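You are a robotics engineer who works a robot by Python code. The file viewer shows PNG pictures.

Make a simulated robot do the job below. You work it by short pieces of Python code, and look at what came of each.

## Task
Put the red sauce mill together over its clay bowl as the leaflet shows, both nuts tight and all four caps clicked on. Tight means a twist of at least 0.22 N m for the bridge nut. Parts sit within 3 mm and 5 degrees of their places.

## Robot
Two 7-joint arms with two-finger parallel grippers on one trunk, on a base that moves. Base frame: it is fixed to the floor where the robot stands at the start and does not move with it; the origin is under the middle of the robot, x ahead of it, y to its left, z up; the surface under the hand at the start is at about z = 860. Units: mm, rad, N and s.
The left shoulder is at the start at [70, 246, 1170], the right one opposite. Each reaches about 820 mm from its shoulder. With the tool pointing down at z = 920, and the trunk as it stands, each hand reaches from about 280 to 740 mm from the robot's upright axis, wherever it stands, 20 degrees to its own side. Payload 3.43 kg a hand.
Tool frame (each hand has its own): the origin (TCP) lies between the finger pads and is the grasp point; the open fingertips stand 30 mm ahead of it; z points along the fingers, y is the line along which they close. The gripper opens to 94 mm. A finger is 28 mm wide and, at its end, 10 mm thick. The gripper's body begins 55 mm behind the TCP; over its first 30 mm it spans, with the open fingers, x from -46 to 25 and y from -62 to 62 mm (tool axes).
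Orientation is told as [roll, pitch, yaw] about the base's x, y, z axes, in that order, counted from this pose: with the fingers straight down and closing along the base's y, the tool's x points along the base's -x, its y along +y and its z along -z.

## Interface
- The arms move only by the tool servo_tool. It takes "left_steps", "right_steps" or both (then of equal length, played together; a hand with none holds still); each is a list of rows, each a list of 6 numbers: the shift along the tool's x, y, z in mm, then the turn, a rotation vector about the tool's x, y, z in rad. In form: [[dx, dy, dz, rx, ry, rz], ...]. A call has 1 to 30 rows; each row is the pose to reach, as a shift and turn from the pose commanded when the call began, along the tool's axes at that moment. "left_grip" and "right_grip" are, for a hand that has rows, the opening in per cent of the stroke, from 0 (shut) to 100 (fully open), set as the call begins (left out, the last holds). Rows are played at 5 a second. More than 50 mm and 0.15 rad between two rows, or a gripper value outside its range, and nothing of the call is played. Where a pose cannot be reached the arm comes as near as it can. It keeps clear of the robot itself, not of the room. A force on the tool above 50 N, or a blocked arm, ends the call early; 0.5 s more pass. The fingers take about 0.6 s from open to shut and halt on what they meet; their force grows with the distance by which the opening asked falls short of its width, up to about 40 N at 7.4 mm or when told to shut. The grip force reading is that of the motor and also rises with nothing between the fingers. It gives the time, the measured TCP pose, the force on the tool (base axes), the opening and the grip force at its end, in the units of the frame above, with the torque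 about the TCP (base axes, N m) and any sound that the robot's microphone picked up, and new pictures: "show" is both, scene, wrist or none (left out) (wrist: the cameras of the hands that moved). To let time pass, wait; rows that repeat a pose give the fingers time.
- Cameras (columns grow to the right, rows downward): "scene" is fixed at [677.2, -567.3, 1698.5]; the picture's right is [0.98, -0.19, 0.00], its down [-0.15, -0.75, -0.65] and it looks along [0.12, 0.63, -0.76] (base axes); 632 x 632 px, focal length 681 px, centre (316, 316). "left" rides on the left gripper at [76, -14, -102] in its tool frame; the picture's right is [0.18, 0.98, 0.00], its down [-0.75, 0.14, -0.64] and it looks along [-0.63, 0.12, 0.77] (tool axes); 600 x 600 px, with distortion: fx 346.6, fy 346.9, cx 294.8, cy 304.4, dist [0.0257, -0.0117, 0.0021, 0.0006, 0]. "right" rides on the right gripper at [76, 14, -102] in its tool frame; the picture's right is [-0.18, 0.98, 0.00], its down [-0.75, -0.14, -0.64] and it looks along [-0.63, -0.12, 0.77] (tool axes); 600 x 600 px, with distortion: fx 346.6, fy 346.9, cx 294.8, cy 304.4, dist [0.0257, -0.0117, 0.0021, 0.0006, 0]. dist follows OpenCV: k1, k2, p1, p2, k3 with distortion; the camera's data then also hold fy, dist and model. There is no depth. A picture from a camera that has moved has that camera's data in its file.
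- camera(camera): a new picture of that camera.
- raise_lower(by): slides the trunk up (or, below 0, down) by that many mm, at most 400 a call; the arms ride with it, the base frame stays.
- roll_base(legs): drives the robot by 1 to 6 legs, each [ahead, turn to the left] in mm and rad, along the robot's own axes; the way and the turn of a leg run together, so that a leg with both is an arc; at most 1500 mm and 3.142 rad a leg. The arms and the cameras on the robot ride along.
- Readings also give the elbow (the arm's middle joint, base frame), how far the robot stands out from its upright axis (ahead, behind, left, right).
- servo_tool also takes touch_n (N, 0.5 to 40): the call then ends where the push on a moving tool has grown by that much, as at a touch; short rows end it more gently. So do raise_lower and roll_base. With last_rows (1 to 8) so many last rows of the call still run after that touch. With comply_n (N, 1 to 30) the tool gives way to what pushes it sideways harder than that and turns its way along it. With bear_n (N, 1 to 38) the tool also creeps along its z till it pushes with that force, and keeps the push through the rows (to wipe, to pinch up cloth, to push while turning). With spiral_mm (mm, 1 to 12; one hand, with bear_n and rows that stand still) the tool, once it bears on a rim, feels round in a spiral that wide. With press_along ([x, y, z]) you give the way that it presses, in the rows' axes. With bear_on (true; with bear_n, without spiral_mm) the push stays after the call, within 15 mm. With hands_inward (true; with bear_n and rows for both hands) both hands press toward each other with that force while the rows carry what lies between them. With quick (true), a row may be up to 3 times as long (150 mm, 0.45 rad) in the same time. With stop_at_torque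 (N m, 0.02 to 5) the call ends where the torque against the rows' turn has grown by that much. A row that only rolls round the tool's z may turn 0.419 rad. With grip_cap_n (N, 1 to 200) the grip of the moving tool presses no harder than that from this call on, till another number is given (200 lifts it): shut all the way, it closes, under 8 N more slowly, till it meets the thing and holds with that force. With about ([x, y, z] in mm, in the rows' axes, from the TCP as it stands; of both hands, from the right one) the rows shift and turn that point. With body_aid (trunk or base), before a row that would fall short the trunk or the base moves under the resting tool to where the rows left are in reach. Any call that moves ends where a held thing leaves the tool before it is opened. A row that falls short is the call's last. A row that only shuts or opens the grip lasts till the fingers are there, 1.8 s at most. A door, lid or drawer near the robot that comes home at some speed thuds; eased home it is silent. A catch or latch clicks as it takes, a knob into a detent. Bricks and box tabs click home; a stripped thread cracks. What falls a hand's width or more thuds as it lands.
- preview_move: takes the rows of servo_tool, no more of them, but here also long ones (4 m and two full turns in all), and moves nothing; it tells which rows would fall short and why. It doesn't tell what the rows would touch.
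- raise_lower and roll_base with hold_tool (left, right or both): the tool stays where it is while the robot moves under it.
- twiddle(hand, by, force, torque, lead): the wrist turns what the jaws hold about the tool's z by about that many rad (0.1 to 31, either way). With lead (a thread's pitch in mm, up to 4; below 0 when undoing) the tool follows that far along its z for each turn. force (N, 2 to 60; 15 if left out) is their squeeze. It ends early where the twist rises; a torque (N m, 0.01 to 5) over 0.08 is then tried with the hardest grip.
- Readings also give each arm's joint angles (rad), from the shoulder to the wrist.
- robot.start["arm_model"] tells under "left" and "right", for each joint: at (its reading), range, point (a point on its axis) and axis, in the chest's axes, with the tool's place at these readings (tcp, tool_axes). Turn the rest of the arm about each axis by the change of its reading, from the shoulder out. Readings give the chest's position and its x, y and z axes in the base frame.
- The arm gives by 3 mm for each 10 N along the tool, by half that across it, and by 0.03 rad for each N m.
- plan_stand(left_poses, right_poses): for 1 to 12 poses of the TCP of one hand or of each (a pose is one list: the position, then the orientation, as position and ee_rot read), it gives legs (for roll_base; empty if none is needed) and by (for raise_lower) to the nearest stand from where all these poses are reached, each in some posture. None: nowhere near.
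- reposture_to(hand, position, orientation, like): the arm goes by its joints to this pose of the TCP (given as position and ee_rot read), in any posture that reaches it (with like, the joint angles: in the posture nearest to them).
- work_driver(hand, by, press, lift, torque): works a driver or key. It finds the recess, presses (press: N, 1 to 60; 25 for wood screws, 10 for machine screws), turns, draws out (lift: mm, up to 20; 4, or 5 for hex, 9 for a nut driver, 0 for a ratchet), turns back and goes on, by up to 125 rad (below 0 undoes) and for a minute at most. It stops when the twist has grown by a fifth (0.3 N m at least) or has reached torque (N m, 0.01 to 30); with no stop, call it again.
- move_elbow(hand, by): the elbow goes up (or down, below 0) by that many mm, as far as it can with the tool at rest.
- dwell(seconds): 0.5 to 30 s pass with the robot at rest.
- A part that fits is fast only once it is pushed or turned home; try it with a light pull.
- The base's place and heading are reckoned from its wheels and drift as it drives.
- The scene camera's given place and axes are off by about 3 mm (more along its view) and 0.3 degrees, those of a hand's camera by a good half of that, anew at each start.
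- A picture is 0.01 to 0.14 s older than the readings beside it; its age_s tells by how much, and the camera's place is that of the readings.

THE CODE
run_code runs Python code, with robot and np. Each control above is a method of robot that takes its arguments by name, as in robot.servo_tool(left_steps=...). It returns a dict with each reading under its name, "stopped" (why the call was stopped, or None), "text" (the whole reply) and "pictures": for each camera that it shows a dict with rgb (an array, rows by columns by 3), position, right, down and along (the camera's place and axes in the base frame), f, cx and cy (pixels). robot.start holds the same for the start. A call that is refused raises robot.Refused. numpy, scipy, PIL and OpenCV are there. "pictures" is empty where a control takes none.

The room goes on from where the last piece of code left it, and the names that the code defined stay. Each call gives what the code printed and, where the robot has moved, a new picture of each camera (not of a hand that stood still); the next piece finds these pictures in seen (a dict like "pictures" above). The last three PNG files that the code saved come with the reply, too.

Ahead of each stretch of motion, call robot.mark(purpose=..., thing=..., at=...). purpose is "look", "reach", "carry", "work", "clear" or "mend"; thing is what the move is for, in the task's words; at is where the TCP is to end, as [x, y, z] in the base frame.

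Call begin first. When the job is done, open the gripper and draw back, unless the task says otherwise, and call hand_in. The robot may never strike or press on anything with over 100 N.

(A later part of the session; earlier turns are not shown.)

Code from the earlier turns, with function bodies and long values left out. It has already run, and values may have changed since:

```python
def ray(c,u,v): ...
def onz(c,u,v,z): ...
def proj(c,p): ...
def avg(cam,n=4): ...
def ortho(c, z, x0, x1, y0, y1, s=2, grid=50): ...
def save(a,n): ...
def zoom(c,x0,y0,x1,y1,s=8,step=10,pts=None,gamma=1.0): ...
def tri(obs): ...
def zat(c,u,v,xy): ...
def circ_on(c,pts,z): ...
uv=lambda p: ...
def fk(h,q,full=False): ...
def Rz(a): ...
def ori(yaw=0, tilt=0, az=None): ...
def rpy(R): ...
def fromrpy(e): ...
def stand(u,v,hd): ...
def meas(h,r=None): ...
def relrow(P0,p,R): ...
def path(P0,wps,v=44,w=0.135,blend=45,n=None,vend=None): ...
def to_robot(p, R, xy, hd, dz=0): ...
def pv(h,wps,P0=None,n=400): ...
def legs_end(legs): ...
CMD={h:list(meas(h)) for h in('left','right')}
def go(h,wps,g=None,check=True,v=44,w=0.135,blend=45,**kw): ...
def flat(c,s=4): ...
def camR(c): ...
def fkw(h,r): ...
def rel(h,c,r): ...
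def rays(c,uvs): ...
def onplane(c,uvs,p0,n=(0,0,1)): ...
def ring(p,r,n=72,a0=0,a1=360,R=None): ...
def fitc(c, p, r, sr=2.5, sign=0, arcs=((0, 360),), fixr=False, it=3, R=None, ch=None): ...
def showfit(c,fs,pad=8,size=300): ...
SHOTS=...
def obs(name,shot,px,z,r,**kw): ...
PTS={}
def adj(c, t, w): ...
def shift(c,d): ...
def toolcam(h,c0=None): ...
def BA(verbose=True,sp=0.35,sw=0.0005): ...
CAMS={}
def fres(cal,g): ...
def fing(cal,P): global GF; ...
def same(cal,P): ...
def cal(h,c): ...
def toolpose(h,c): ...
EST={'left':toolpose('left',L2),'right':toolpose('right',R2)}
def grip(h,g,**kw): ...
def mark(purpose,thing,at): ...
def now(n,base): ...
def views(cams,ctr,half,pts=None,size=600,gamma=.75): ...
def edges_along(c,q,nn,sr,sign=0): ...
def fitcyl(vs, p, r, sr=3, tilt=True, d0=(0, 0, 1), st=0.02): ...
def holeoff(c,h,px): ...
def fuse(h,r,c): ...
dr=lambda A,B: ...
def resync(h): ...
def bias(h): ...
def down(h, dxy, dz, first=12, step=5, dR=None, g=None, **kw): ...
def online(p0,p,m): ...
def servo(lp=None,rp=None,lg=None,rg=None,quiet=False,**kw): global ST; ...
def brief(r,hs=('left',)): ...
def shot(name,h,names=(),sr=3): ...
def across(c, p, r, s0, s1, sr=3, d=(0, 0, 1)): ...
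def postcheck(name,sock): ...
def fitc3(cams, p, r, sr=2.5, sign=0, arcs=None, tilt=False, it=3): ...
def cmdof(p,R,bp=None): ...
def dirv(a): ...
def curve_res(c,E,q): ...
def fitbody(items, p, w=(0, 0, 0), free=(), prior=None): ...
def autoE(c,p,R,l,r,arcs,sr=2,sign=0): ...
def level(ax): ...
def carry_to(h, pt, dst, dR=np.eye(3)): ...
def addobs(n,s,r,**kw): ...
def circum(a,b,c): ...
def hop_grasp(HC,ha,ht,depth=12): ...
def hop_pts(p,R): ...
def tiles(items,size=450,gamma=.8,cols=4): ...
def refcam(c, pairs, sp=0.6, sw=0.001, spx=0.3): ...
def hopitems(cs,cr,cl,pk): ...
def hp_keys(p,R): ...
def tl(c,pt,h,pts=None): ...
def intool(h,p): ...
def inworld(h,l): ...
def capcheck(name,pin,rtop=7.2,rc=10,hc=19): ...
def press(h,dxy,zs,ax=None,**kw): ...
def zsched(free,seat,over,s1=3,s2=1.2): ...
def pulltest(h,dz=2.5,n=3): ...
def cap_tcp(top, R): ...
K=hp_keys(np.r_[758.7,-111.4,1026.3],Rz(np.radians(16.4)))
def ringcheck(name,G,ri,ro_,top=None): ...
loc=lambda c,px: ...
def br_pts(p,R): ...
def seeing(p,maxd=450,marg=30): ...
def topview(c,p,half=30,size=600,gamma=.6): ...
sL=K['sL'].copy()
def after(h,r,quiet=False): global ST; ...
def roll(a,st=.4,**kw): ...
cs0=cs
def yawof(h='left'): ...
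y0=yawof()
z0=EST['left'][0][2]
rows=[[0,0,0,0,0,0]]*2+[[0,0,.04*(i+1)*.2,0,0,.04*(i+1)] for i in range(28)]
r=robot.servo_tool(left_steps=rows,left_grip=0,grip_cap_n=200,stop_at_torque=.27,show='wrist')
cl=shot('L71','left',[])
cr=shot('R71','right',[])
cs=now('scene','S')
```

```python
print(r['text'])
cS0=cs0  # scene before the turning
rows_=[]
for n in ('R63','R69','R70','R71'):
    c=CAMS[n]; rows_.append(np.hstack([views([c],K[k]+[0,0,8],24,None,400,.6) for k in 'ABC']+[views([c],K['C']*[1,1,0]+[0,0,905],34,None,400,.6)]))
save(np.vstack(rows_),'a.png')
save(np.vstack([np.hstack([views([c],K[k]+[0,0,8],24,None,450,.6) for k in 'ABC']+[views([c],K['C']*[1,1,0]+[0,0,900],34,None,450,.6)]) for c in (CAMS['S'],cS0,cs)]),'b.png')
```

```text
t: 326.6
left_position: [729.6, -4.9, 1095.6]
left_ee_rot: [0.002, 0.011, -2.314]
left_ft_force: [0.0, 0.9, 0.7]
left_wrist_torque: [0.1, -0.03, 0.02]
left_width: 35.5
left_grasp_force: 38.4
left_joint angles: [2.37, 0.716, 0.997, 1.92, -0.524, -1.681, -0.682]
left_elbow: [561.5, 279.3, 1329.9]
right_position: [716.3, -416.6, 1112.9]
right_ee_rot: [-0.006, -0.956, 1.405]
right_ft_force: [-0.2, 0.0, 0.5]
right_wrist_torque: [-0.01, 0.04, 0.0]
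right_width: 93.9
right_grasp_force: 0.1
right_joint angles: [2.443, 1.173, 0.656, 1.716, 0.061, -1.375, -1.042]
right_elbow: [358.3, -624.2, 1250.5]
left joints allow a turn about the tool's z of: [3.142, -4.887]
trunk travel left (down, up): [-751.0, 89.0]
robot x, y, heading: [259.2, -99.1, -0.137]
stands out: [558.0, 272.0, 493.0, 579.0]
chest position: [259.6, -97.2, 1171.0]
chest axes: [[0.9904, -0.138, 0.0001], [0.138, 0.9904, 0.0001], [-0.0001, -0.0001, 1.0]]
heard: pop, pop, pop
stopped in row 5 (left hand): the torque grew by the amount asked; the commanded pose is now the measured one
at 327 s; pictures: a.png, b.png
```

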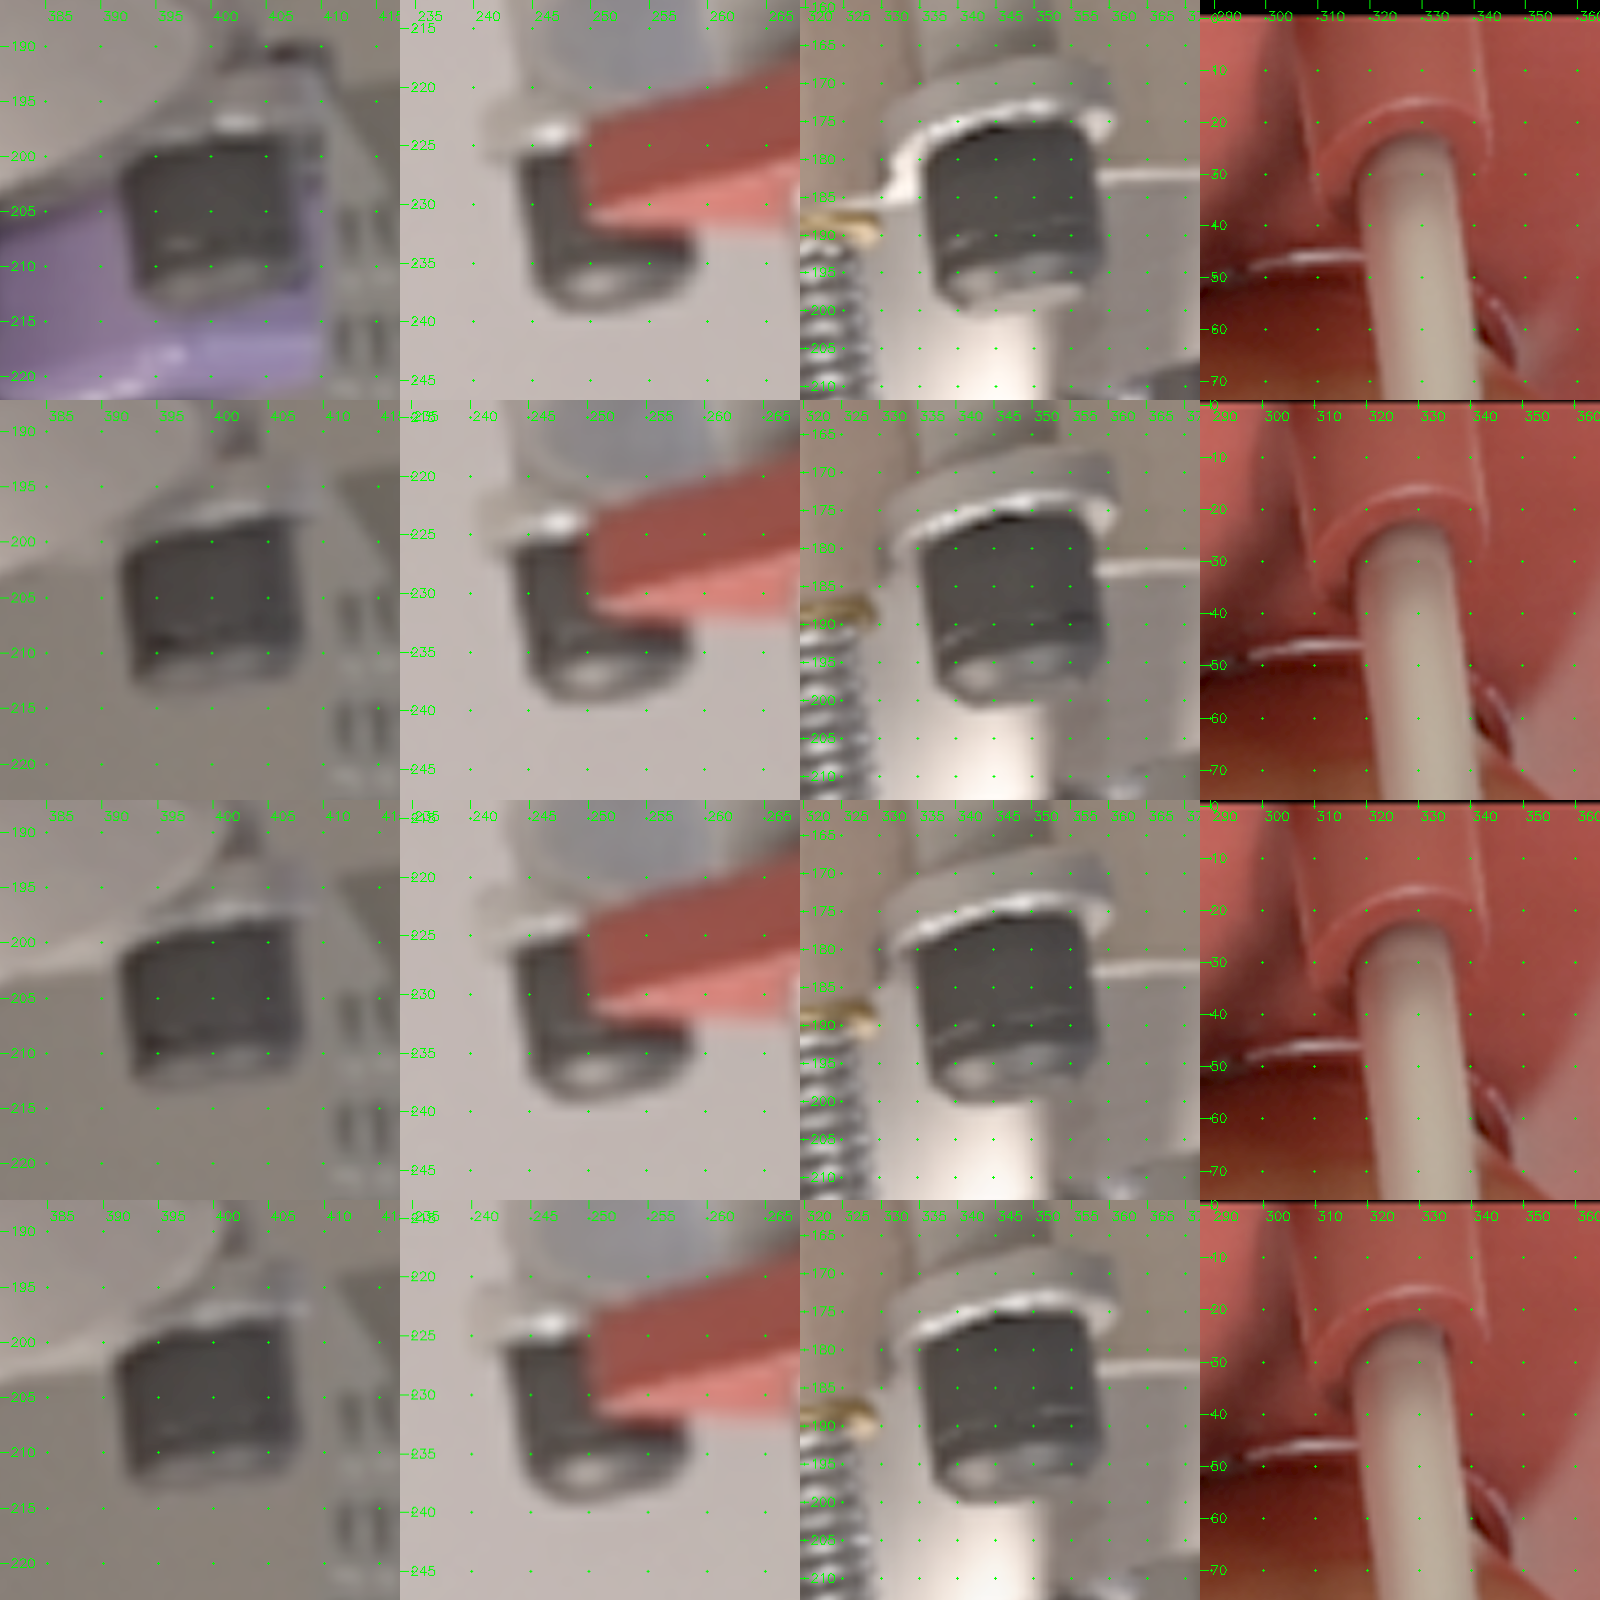

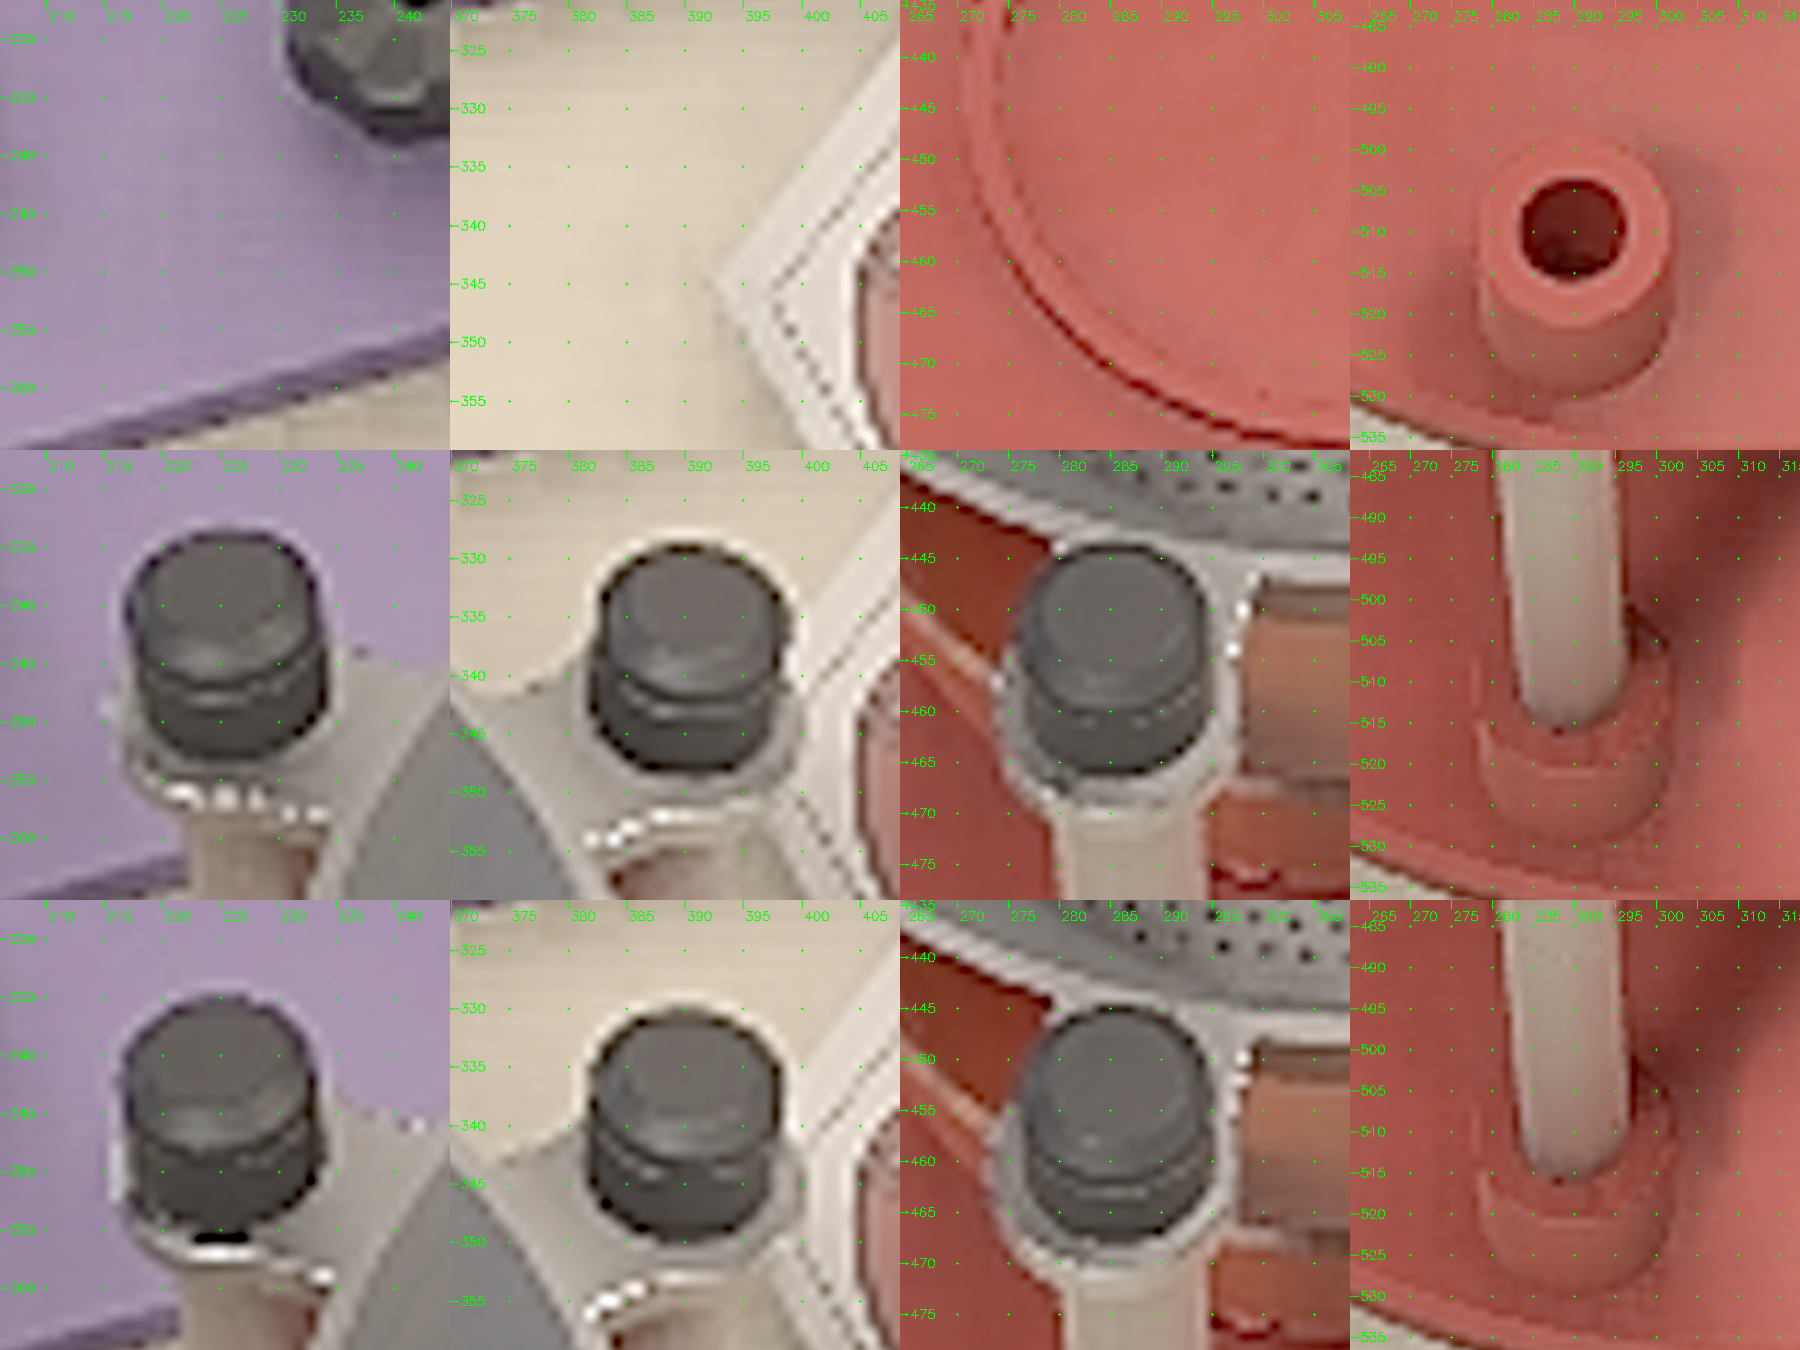

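```python
y0=yawof()
rows=[[0,0,0,0,0,0]]*3+[[0,0,0,0,0,.02*(i+1)] for i in range(6)]+[[0,0,0,0,0,.12]]*2
r=robot.servo_tool(left_steps=rows,left_grip=0,grip_cap_n=11,show='wrist'); after('left',r)
print('turned',y0-yawof())
cl=shot('L72','left',[]); cr=shot('R72','right',[]); cs=now('scene','S')
save(np.hstack([zoom(CAMS[n],230,170,370,320,6,10,None,.7) for n in('L71','L72')]),'a.png')
```

```text
left at [ 730.25   -4.83 1095.71]
t 328.8 stopped: None
  rpy [   0.06    0.52 -139.34] F [1.2, -0.4, 0.2] T [-0.04, -0.05, 0.15] w 35.9 g 10.9 q [2.353, 0.726, 1.019, 1.923, -0.532, -1.695, -0.784] elb [562.8, 286.1, 1325.0]
  >> left joints allow a turn about the tool's z of: [3.142, -4.887]
turned 6.70143811477331
at 329 s; pictures: scene, left, a.png
```

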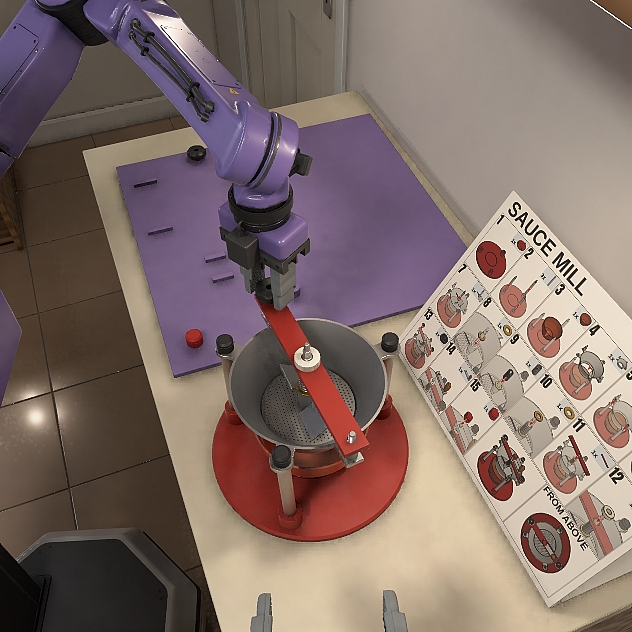

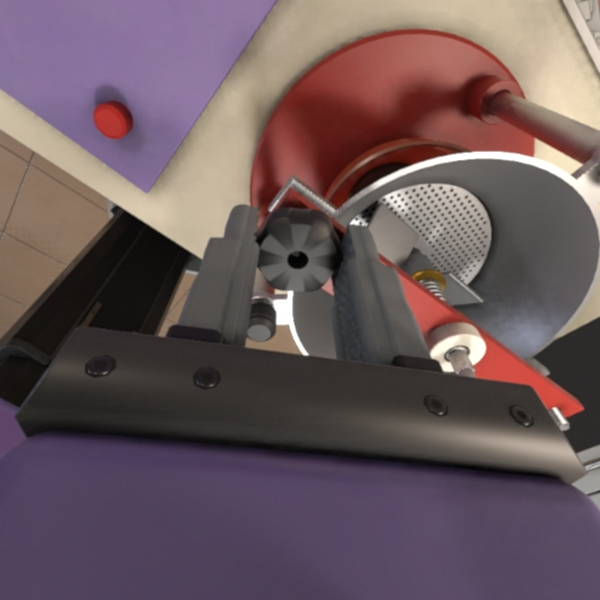

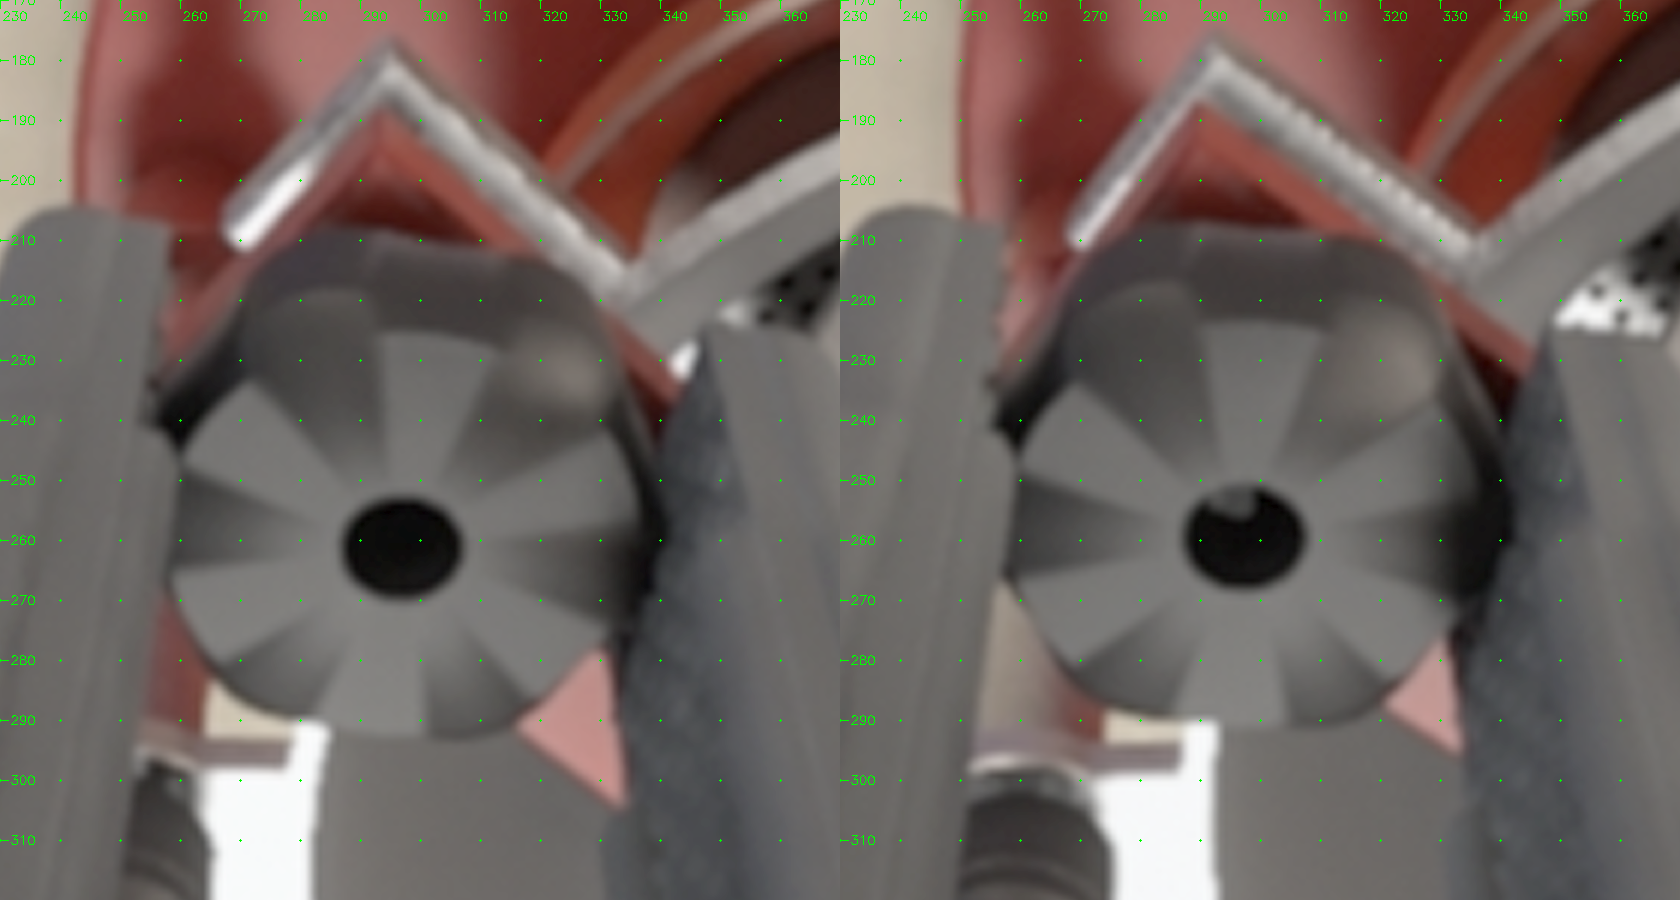

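```python
y0=yawof()
rows=[[0,0,0,0,0,0]]*2+[[0,0,0,0,0,.015*(i+1)] for i in range(6)]+[[0,0,0,0,0,.09]]*2
r=robot.servo_tool(left_steps=rows,left_grip=0,grip_cap_n=23,show='wrist'); after('left',r)
print('turned',y0-yawof())
cl=shot('L73','left',[]); cr=shot('R73','right',[]); cs=now('scene','S')
save(np.hstack([zoom(CAMS[n],230,170,370,320,6,10,None,.7) for n in('L72','L73')]),'a.png')
save(views([cr,cs],np.array([758,-111,1000.]),170,None,900,.7),'b.png')
```

```text
left at [ 729.5    -4.5  1096.36]
t 330.9 stopped: None
  rpy [   0.06    0.69 -144.5 ] F [0.8, -1.1, 0.1] T [0.01, -0.02, 0.13] w 35.2 g 20.7 q [2.339, 0.733, 1.035, 1.925, -0.536, -1.707, -0.862] elb [562.6, 284.7, 1320.7]
  >> left joints allow a turn about the tool's z of: [2.967, -5.061]
turned 5.161594435574557
at 331 s; pictures: scene, left, a.png, b.png
```

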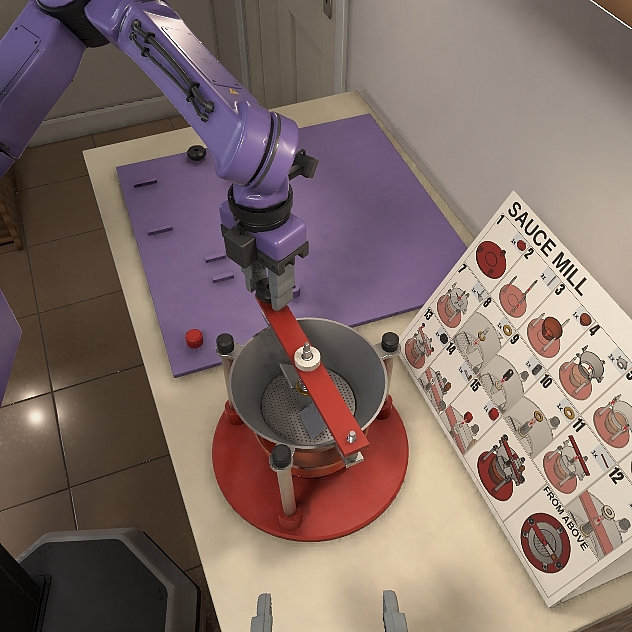

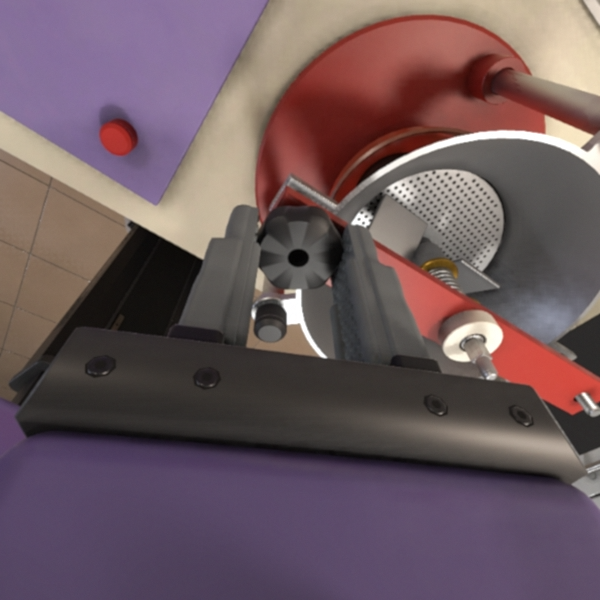

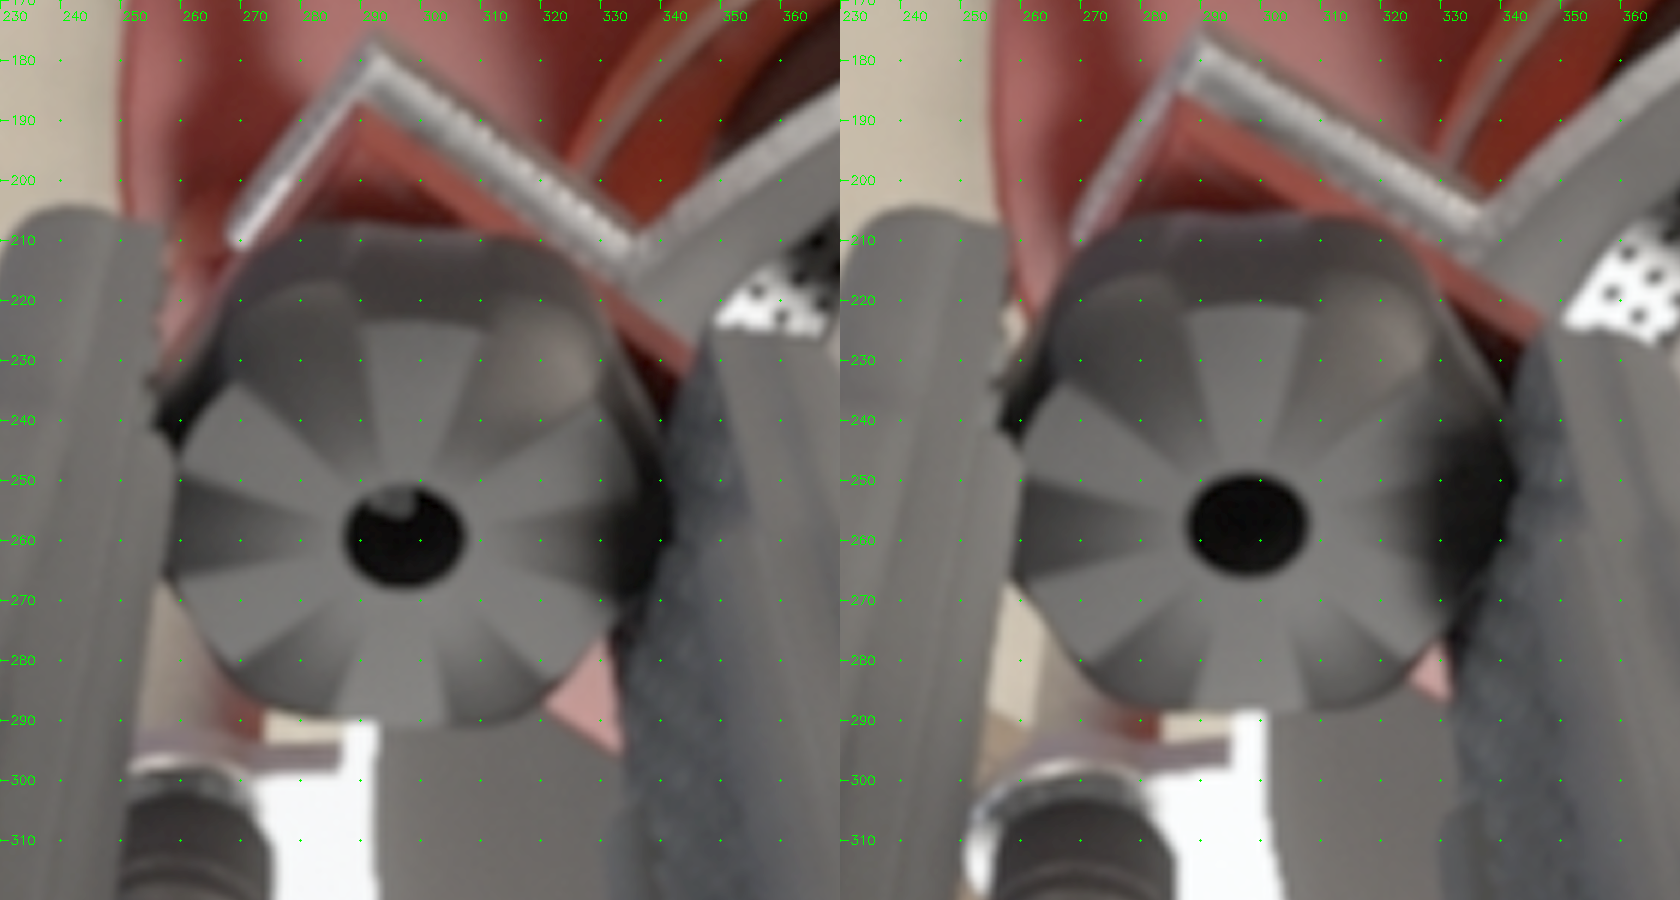

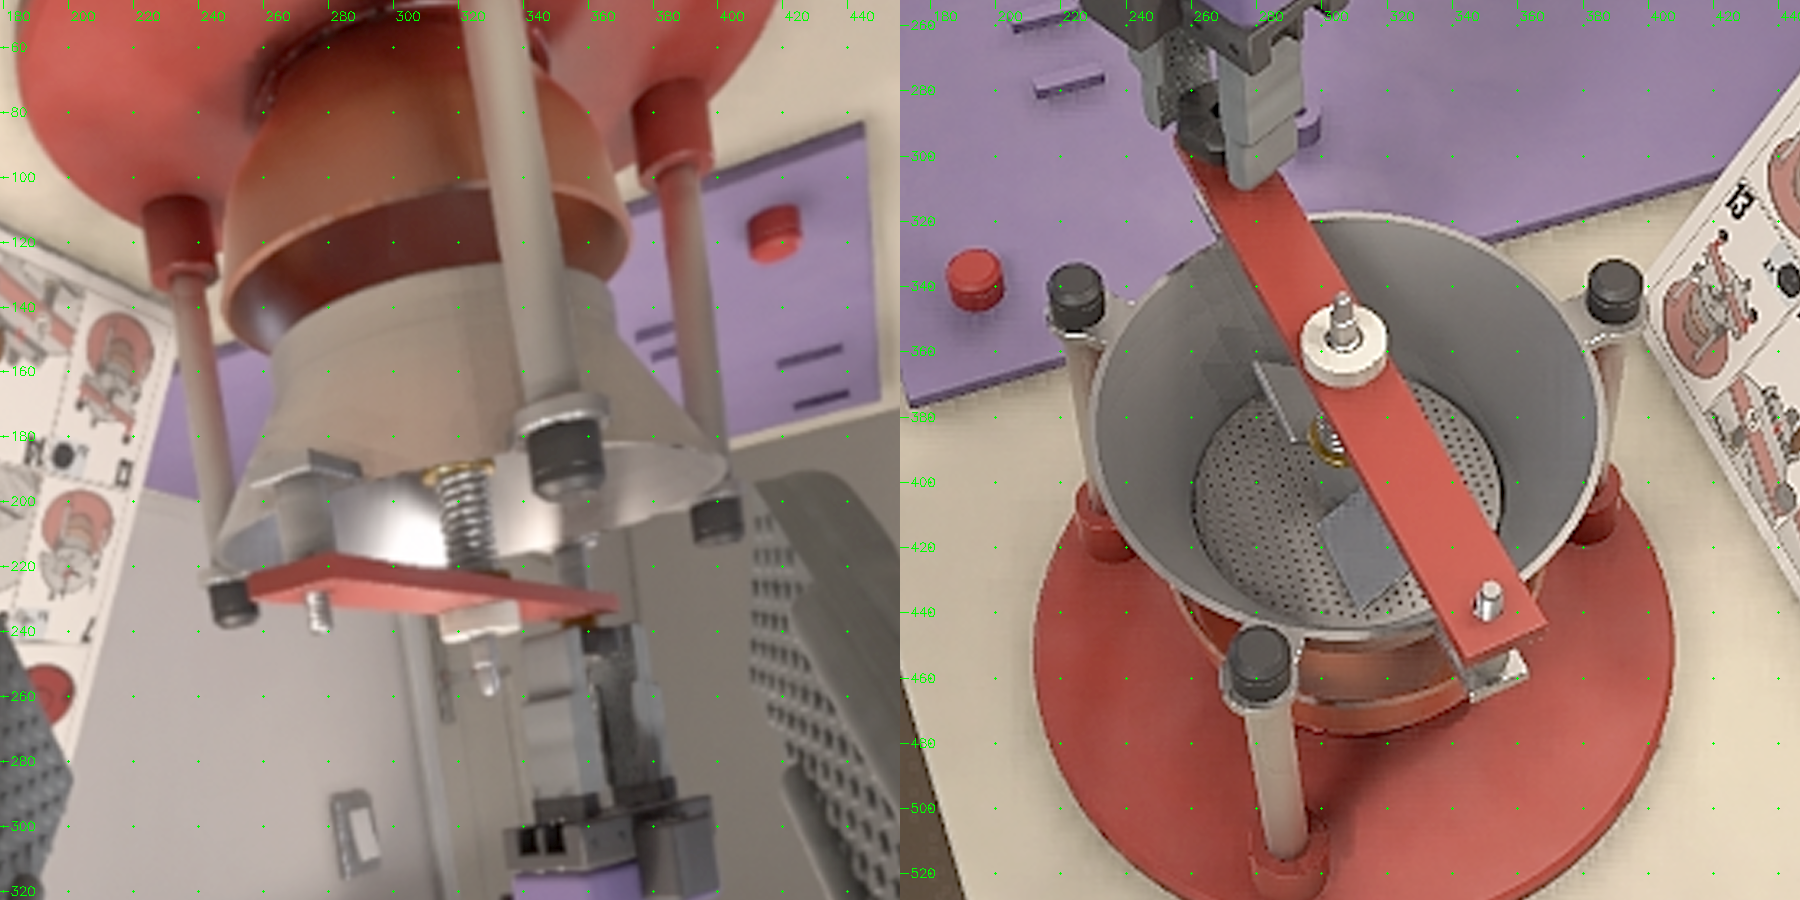

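```python
P,R=CMD['left']
mark('clear','nut',P+[0,0,35])
r=grip('left',50,quiet=True,grip_cap_n=200); brief(r)
n2=PTS['nut2'].copy(); Rg=ori(0)
wps=[(P+[0,0,40],R,12),(np.array([700,250,1110.]),ori(-75)),(n2+[0,-10,130],ori(-5),40),(n2+[0,0,48],Rg)]
p=path(CMD['left'],wps,44,.135,45); print(len(p),pv('left',p))
mark('reach','nut',n2+[0,0,17.5])
r=go('left',wps)
cl=shot('L74','left',['nut2']); cr=shot('R74','right',[]); cs=now('scene','S')
save(views([cr,cs],np.array([758,-111,1020.]),150,None,900,.7),'b.png')
```

```text
t 331.5 stopped: None
  rpy [   0.06    0.63 -145.02] F [0.4, 0.1, 0.3] T [0.0, 0.01, 0.01] w 50.4 g 0.1 q [2.337, 0.731, 1.037, 1.923, -0.538, -1.709, -0.871] elb [566.2, 286.9, 1322.3]
  >> left joints allow a turn about the tool's z of: [2.967, -5.061]
23 every row is in reach
left rows 23 at [665.43 559.7  937.53] minus cmd [ 5.33 -0.19 -0.79] [-0.13 -0.78 -0.9 ]
t 336.7 stopped: None
  rpy [-0.11 -0.74 -0.92] F [0.1, 0.2, 0.3] T [-0.01, 0.0, 0.0] w 50.4 g 0.1 q [2.601, 2.007, 0.873, 1.384, -1.223, -2.183, 0.372] elb [365.1, 411.6, 1075.2]
  >> left joints allow a turn about the tool's z of: [3.491, -2.618] | heard: snap, snap, snap
nut2 [661.54 559.51 890.33] d [ 1.44 -0.37] r 4.26 rms 0.09 n 72
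at 337 s; pictures: scene, left, b.png
```

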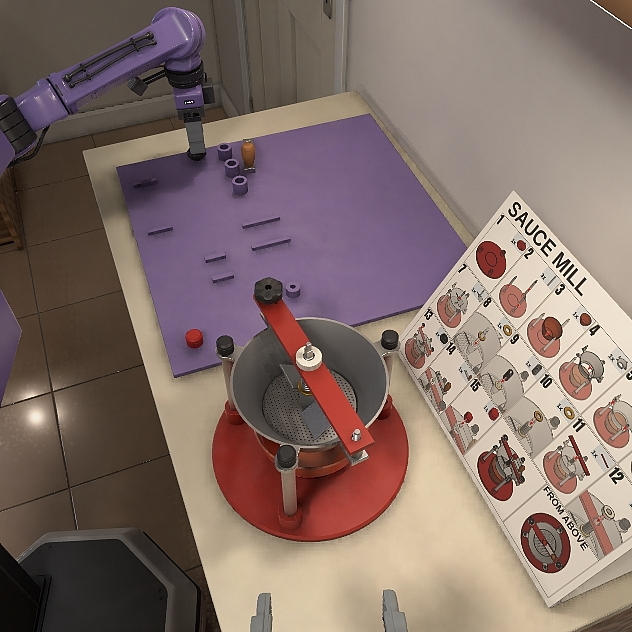

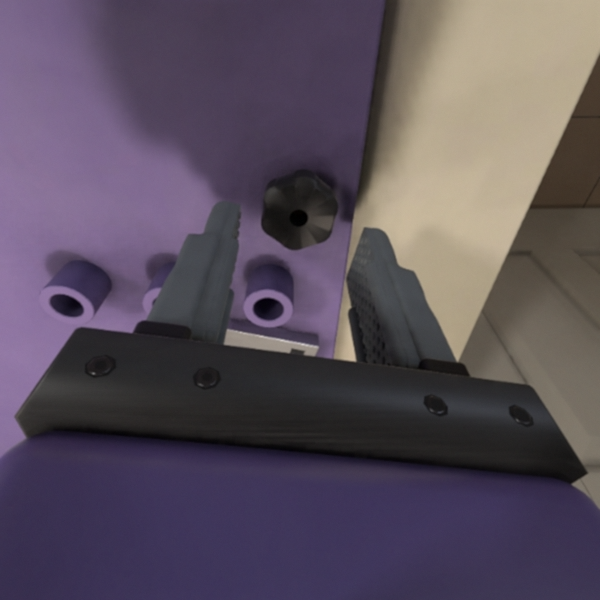

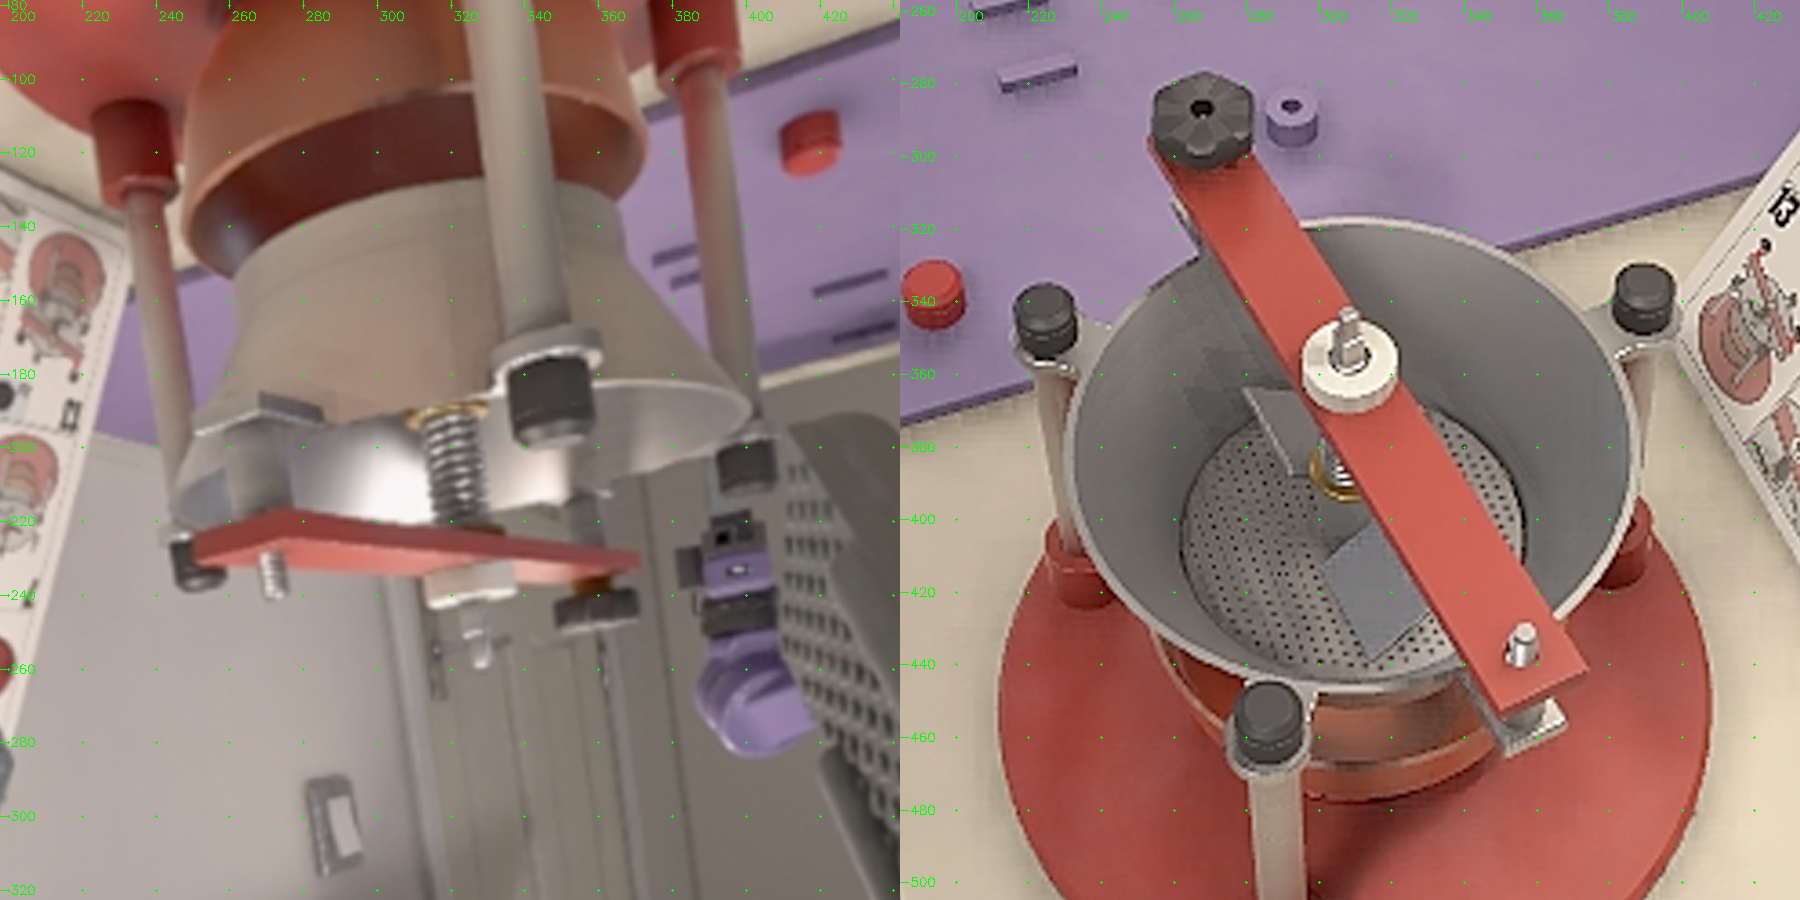

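```python
resync('left'); n2=np.array([661.54,559.51,890.3])
dR=ori(0)@EST['left'][1].T
r=down('left',n2[:2]-EST['left'][0][:2],EST['left'][0][2]-907.7,first=14,step=8,dR=dR)
r=grip('left',0)
cl=shot('L75','left',[])
f=fitc(cl,n2,4.1,sr=3,sign=1); print(f['p'],f['r'],f['rms'],intool('left',f['p'])); GN=intool('left',f['p'])
# right stud, fresh
cr=CAMS['R74']
print('sR right',across(cr,K['sR'],3.8,-9,0,sr=2.5),'scene',across(cs,K['sR'],3.9,-8,-1,sr=2.5))
save(np.hstack([views([cl],n2,30,np.vstack([ring(f['p'],4.1,24),ring(f['p'],18.7,36)]),600,.6),views([cr,cs],K['sR'],16,ring(K['sR']+[0,0,1.9],3,16),600,.7)]),'a.png')
```

```text
left rows 4 at [661.79 560.47 906.82] minus cmd [ 0.25  0.96 -0.88] [-0.03 -0.07  0.3 ]
t 337.8 stopped: None
  rpy [ 0.   -0.17  0.34] F [0.3, -1.1, -0.2] T [0.01, -0.01, 0.01] w 50.4 g 0.1 q [2.601, 2.026, 0.813, 1.367, -1.286, -2.091, 0.332] elb [362.3, 410.0, 1067.0]
  >> left joints allow a turn about the tool's z of: [3.316, -2.618]
left rows 1 at [661.85 560.45 906.63] minus cmd [ 0.31  0.94 -1.07] [-0.03 -0.07  0.29]
t 338.8 stopped: None
  rpy [ 0.   -0.17  0.34] F [-0.5, 0.8, 0.2] T [-0.07, 0.02, 0.02] w 35.9 g 39.7 q [2.601, 2.026, 0.812, 1.365, -1.286, -2.089, 0.33] elb [364.2, 408.8, 1068.1]
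  >> left joints allow a turn about the tool's z of: [3.316, -2.618]
[660.08 560.23 890.3 ] 4.349292048332078 0.11449763508041516 [ 1.79 -0.2  16.32]
sR right (array([-0.95,  0.32,  0.  ]), np.float64(1.4305026246169976), np.float64(3.027552386257433)) scene (array([-0.95,  0.31,  0.  ]), np.float64(1.3153323381518314), np.float64(3.533993326853449))
at 339 s; pictures: scene, left, a.png
```

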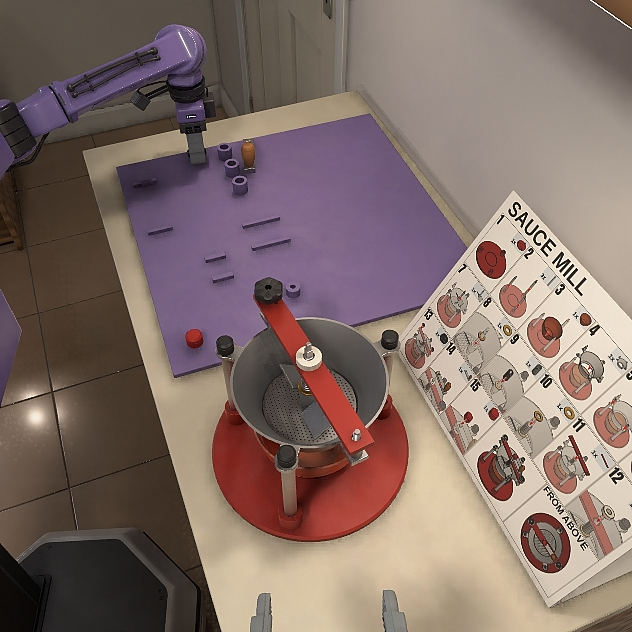

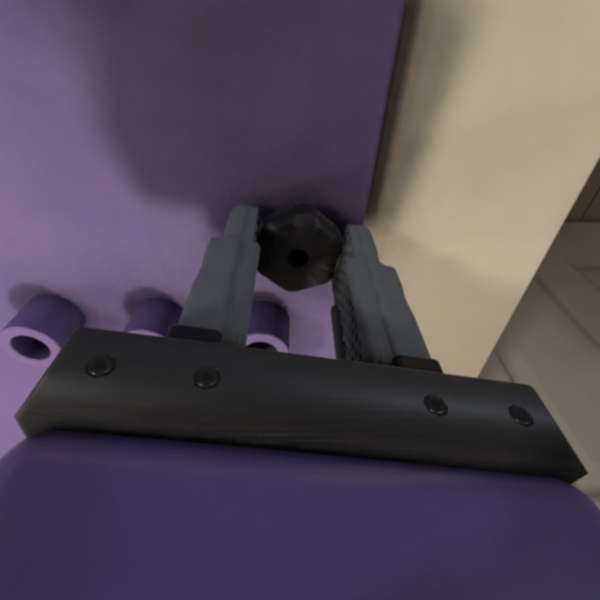

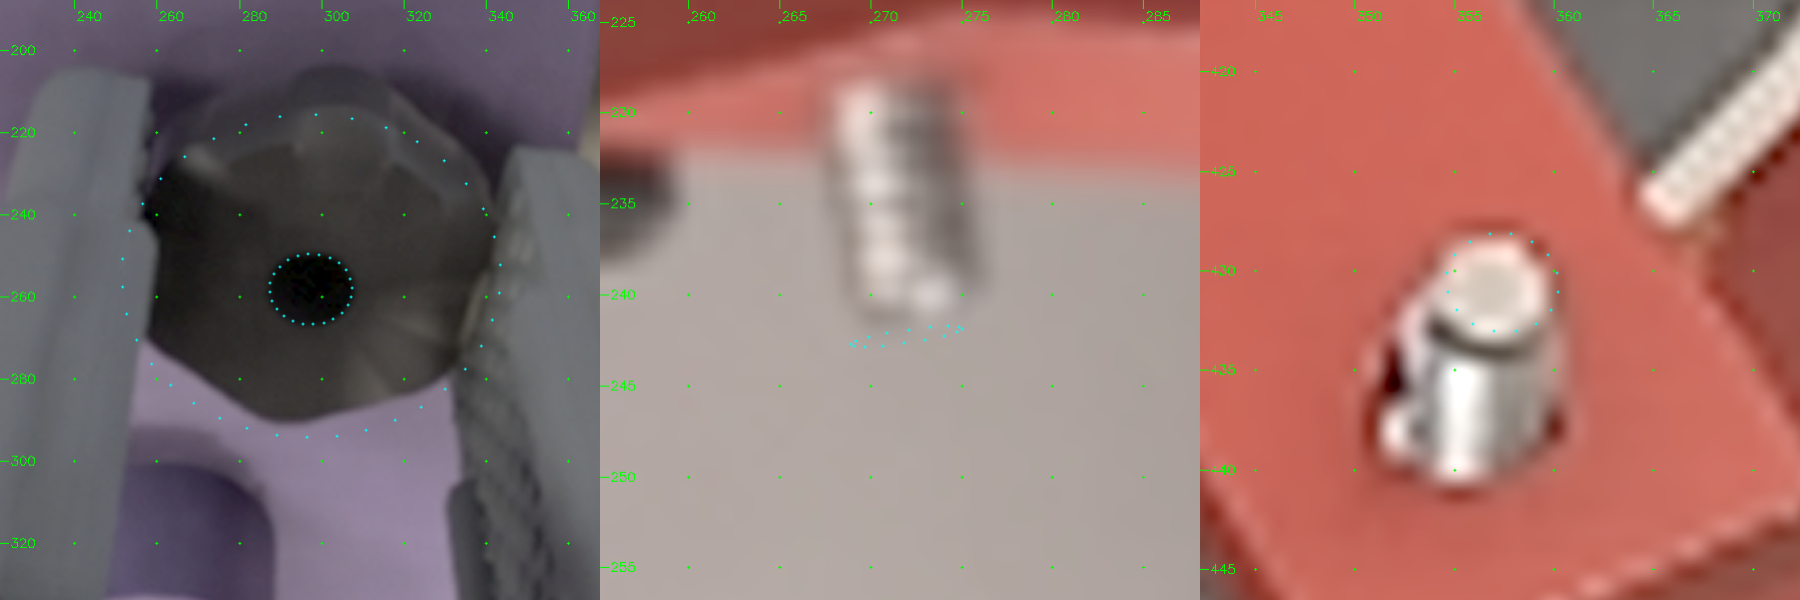

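```python
P,R=CMD['left']; Rg=ori(25); GN=np.array([1.3,-.2,17.0])
sR=np.array([789.9,-219.2,1071.]); tg=sR+[0,0,17+37]-Rg@GN*[1,1,0]
wps=[(P+[0,0,70],R,40),(np.array([720,130,1150.]),ori(15)),(tg+[0,20,27],Rg,20),(tg,Rg)]
p=path(CMD['left'],wps,44,.135,45); print(len(p),pv('left',p))
mark('carry','nut',sR+[0,0,31])
r=go('left',wps)
cl=shot('L76','left',[]); cr=shot('R76','right',[]); cs=now('scene','S')
w=inworld('left',GN); print('nut top',w)
f=fitc(cl,w,4.1,sr=3,sign=1); print(intool('left',f['p']),f['r'])
pts=np.vstack([ring(w,4.1,16),ring(w-[0,0,20],8,24),ring(sR,3.5,12),ring(sR-[0,0,12],4.65,16)])
save(np.vstack([views([cl,cr,cs],sR+[0,0,12],32,p_,620,.7) for p_ in(pts,None)]),'a.png')
```

```text
22 every row is in reach
left rows 22 at [ 795.21 -218.91 1123.31] minus cmd [ 4.22 -0.44 -1.69] [0.3  0.24 0.2 ]
t 343.7 stopped: None
  rpy [ 0.46  0.06 25.21] F [-0.1, -0.5, -0.9] T [-0.02, 0.04, 0.0] w 35.9 g 39.8 q [2.012, -0.023, 1.309, 0.986, -0.41, -1.969, 2.182] elb [622.5, 65.4, 1288.1]
  >> left joints allow a turn about the tool's z of: [5.76, -1.222]
nut top [ 794.05 -219.56 1106.31]
[ 1.23 -0.08 17.  ] 4.197368012753498
at 344 s; pictures: scene, left, a.png
```

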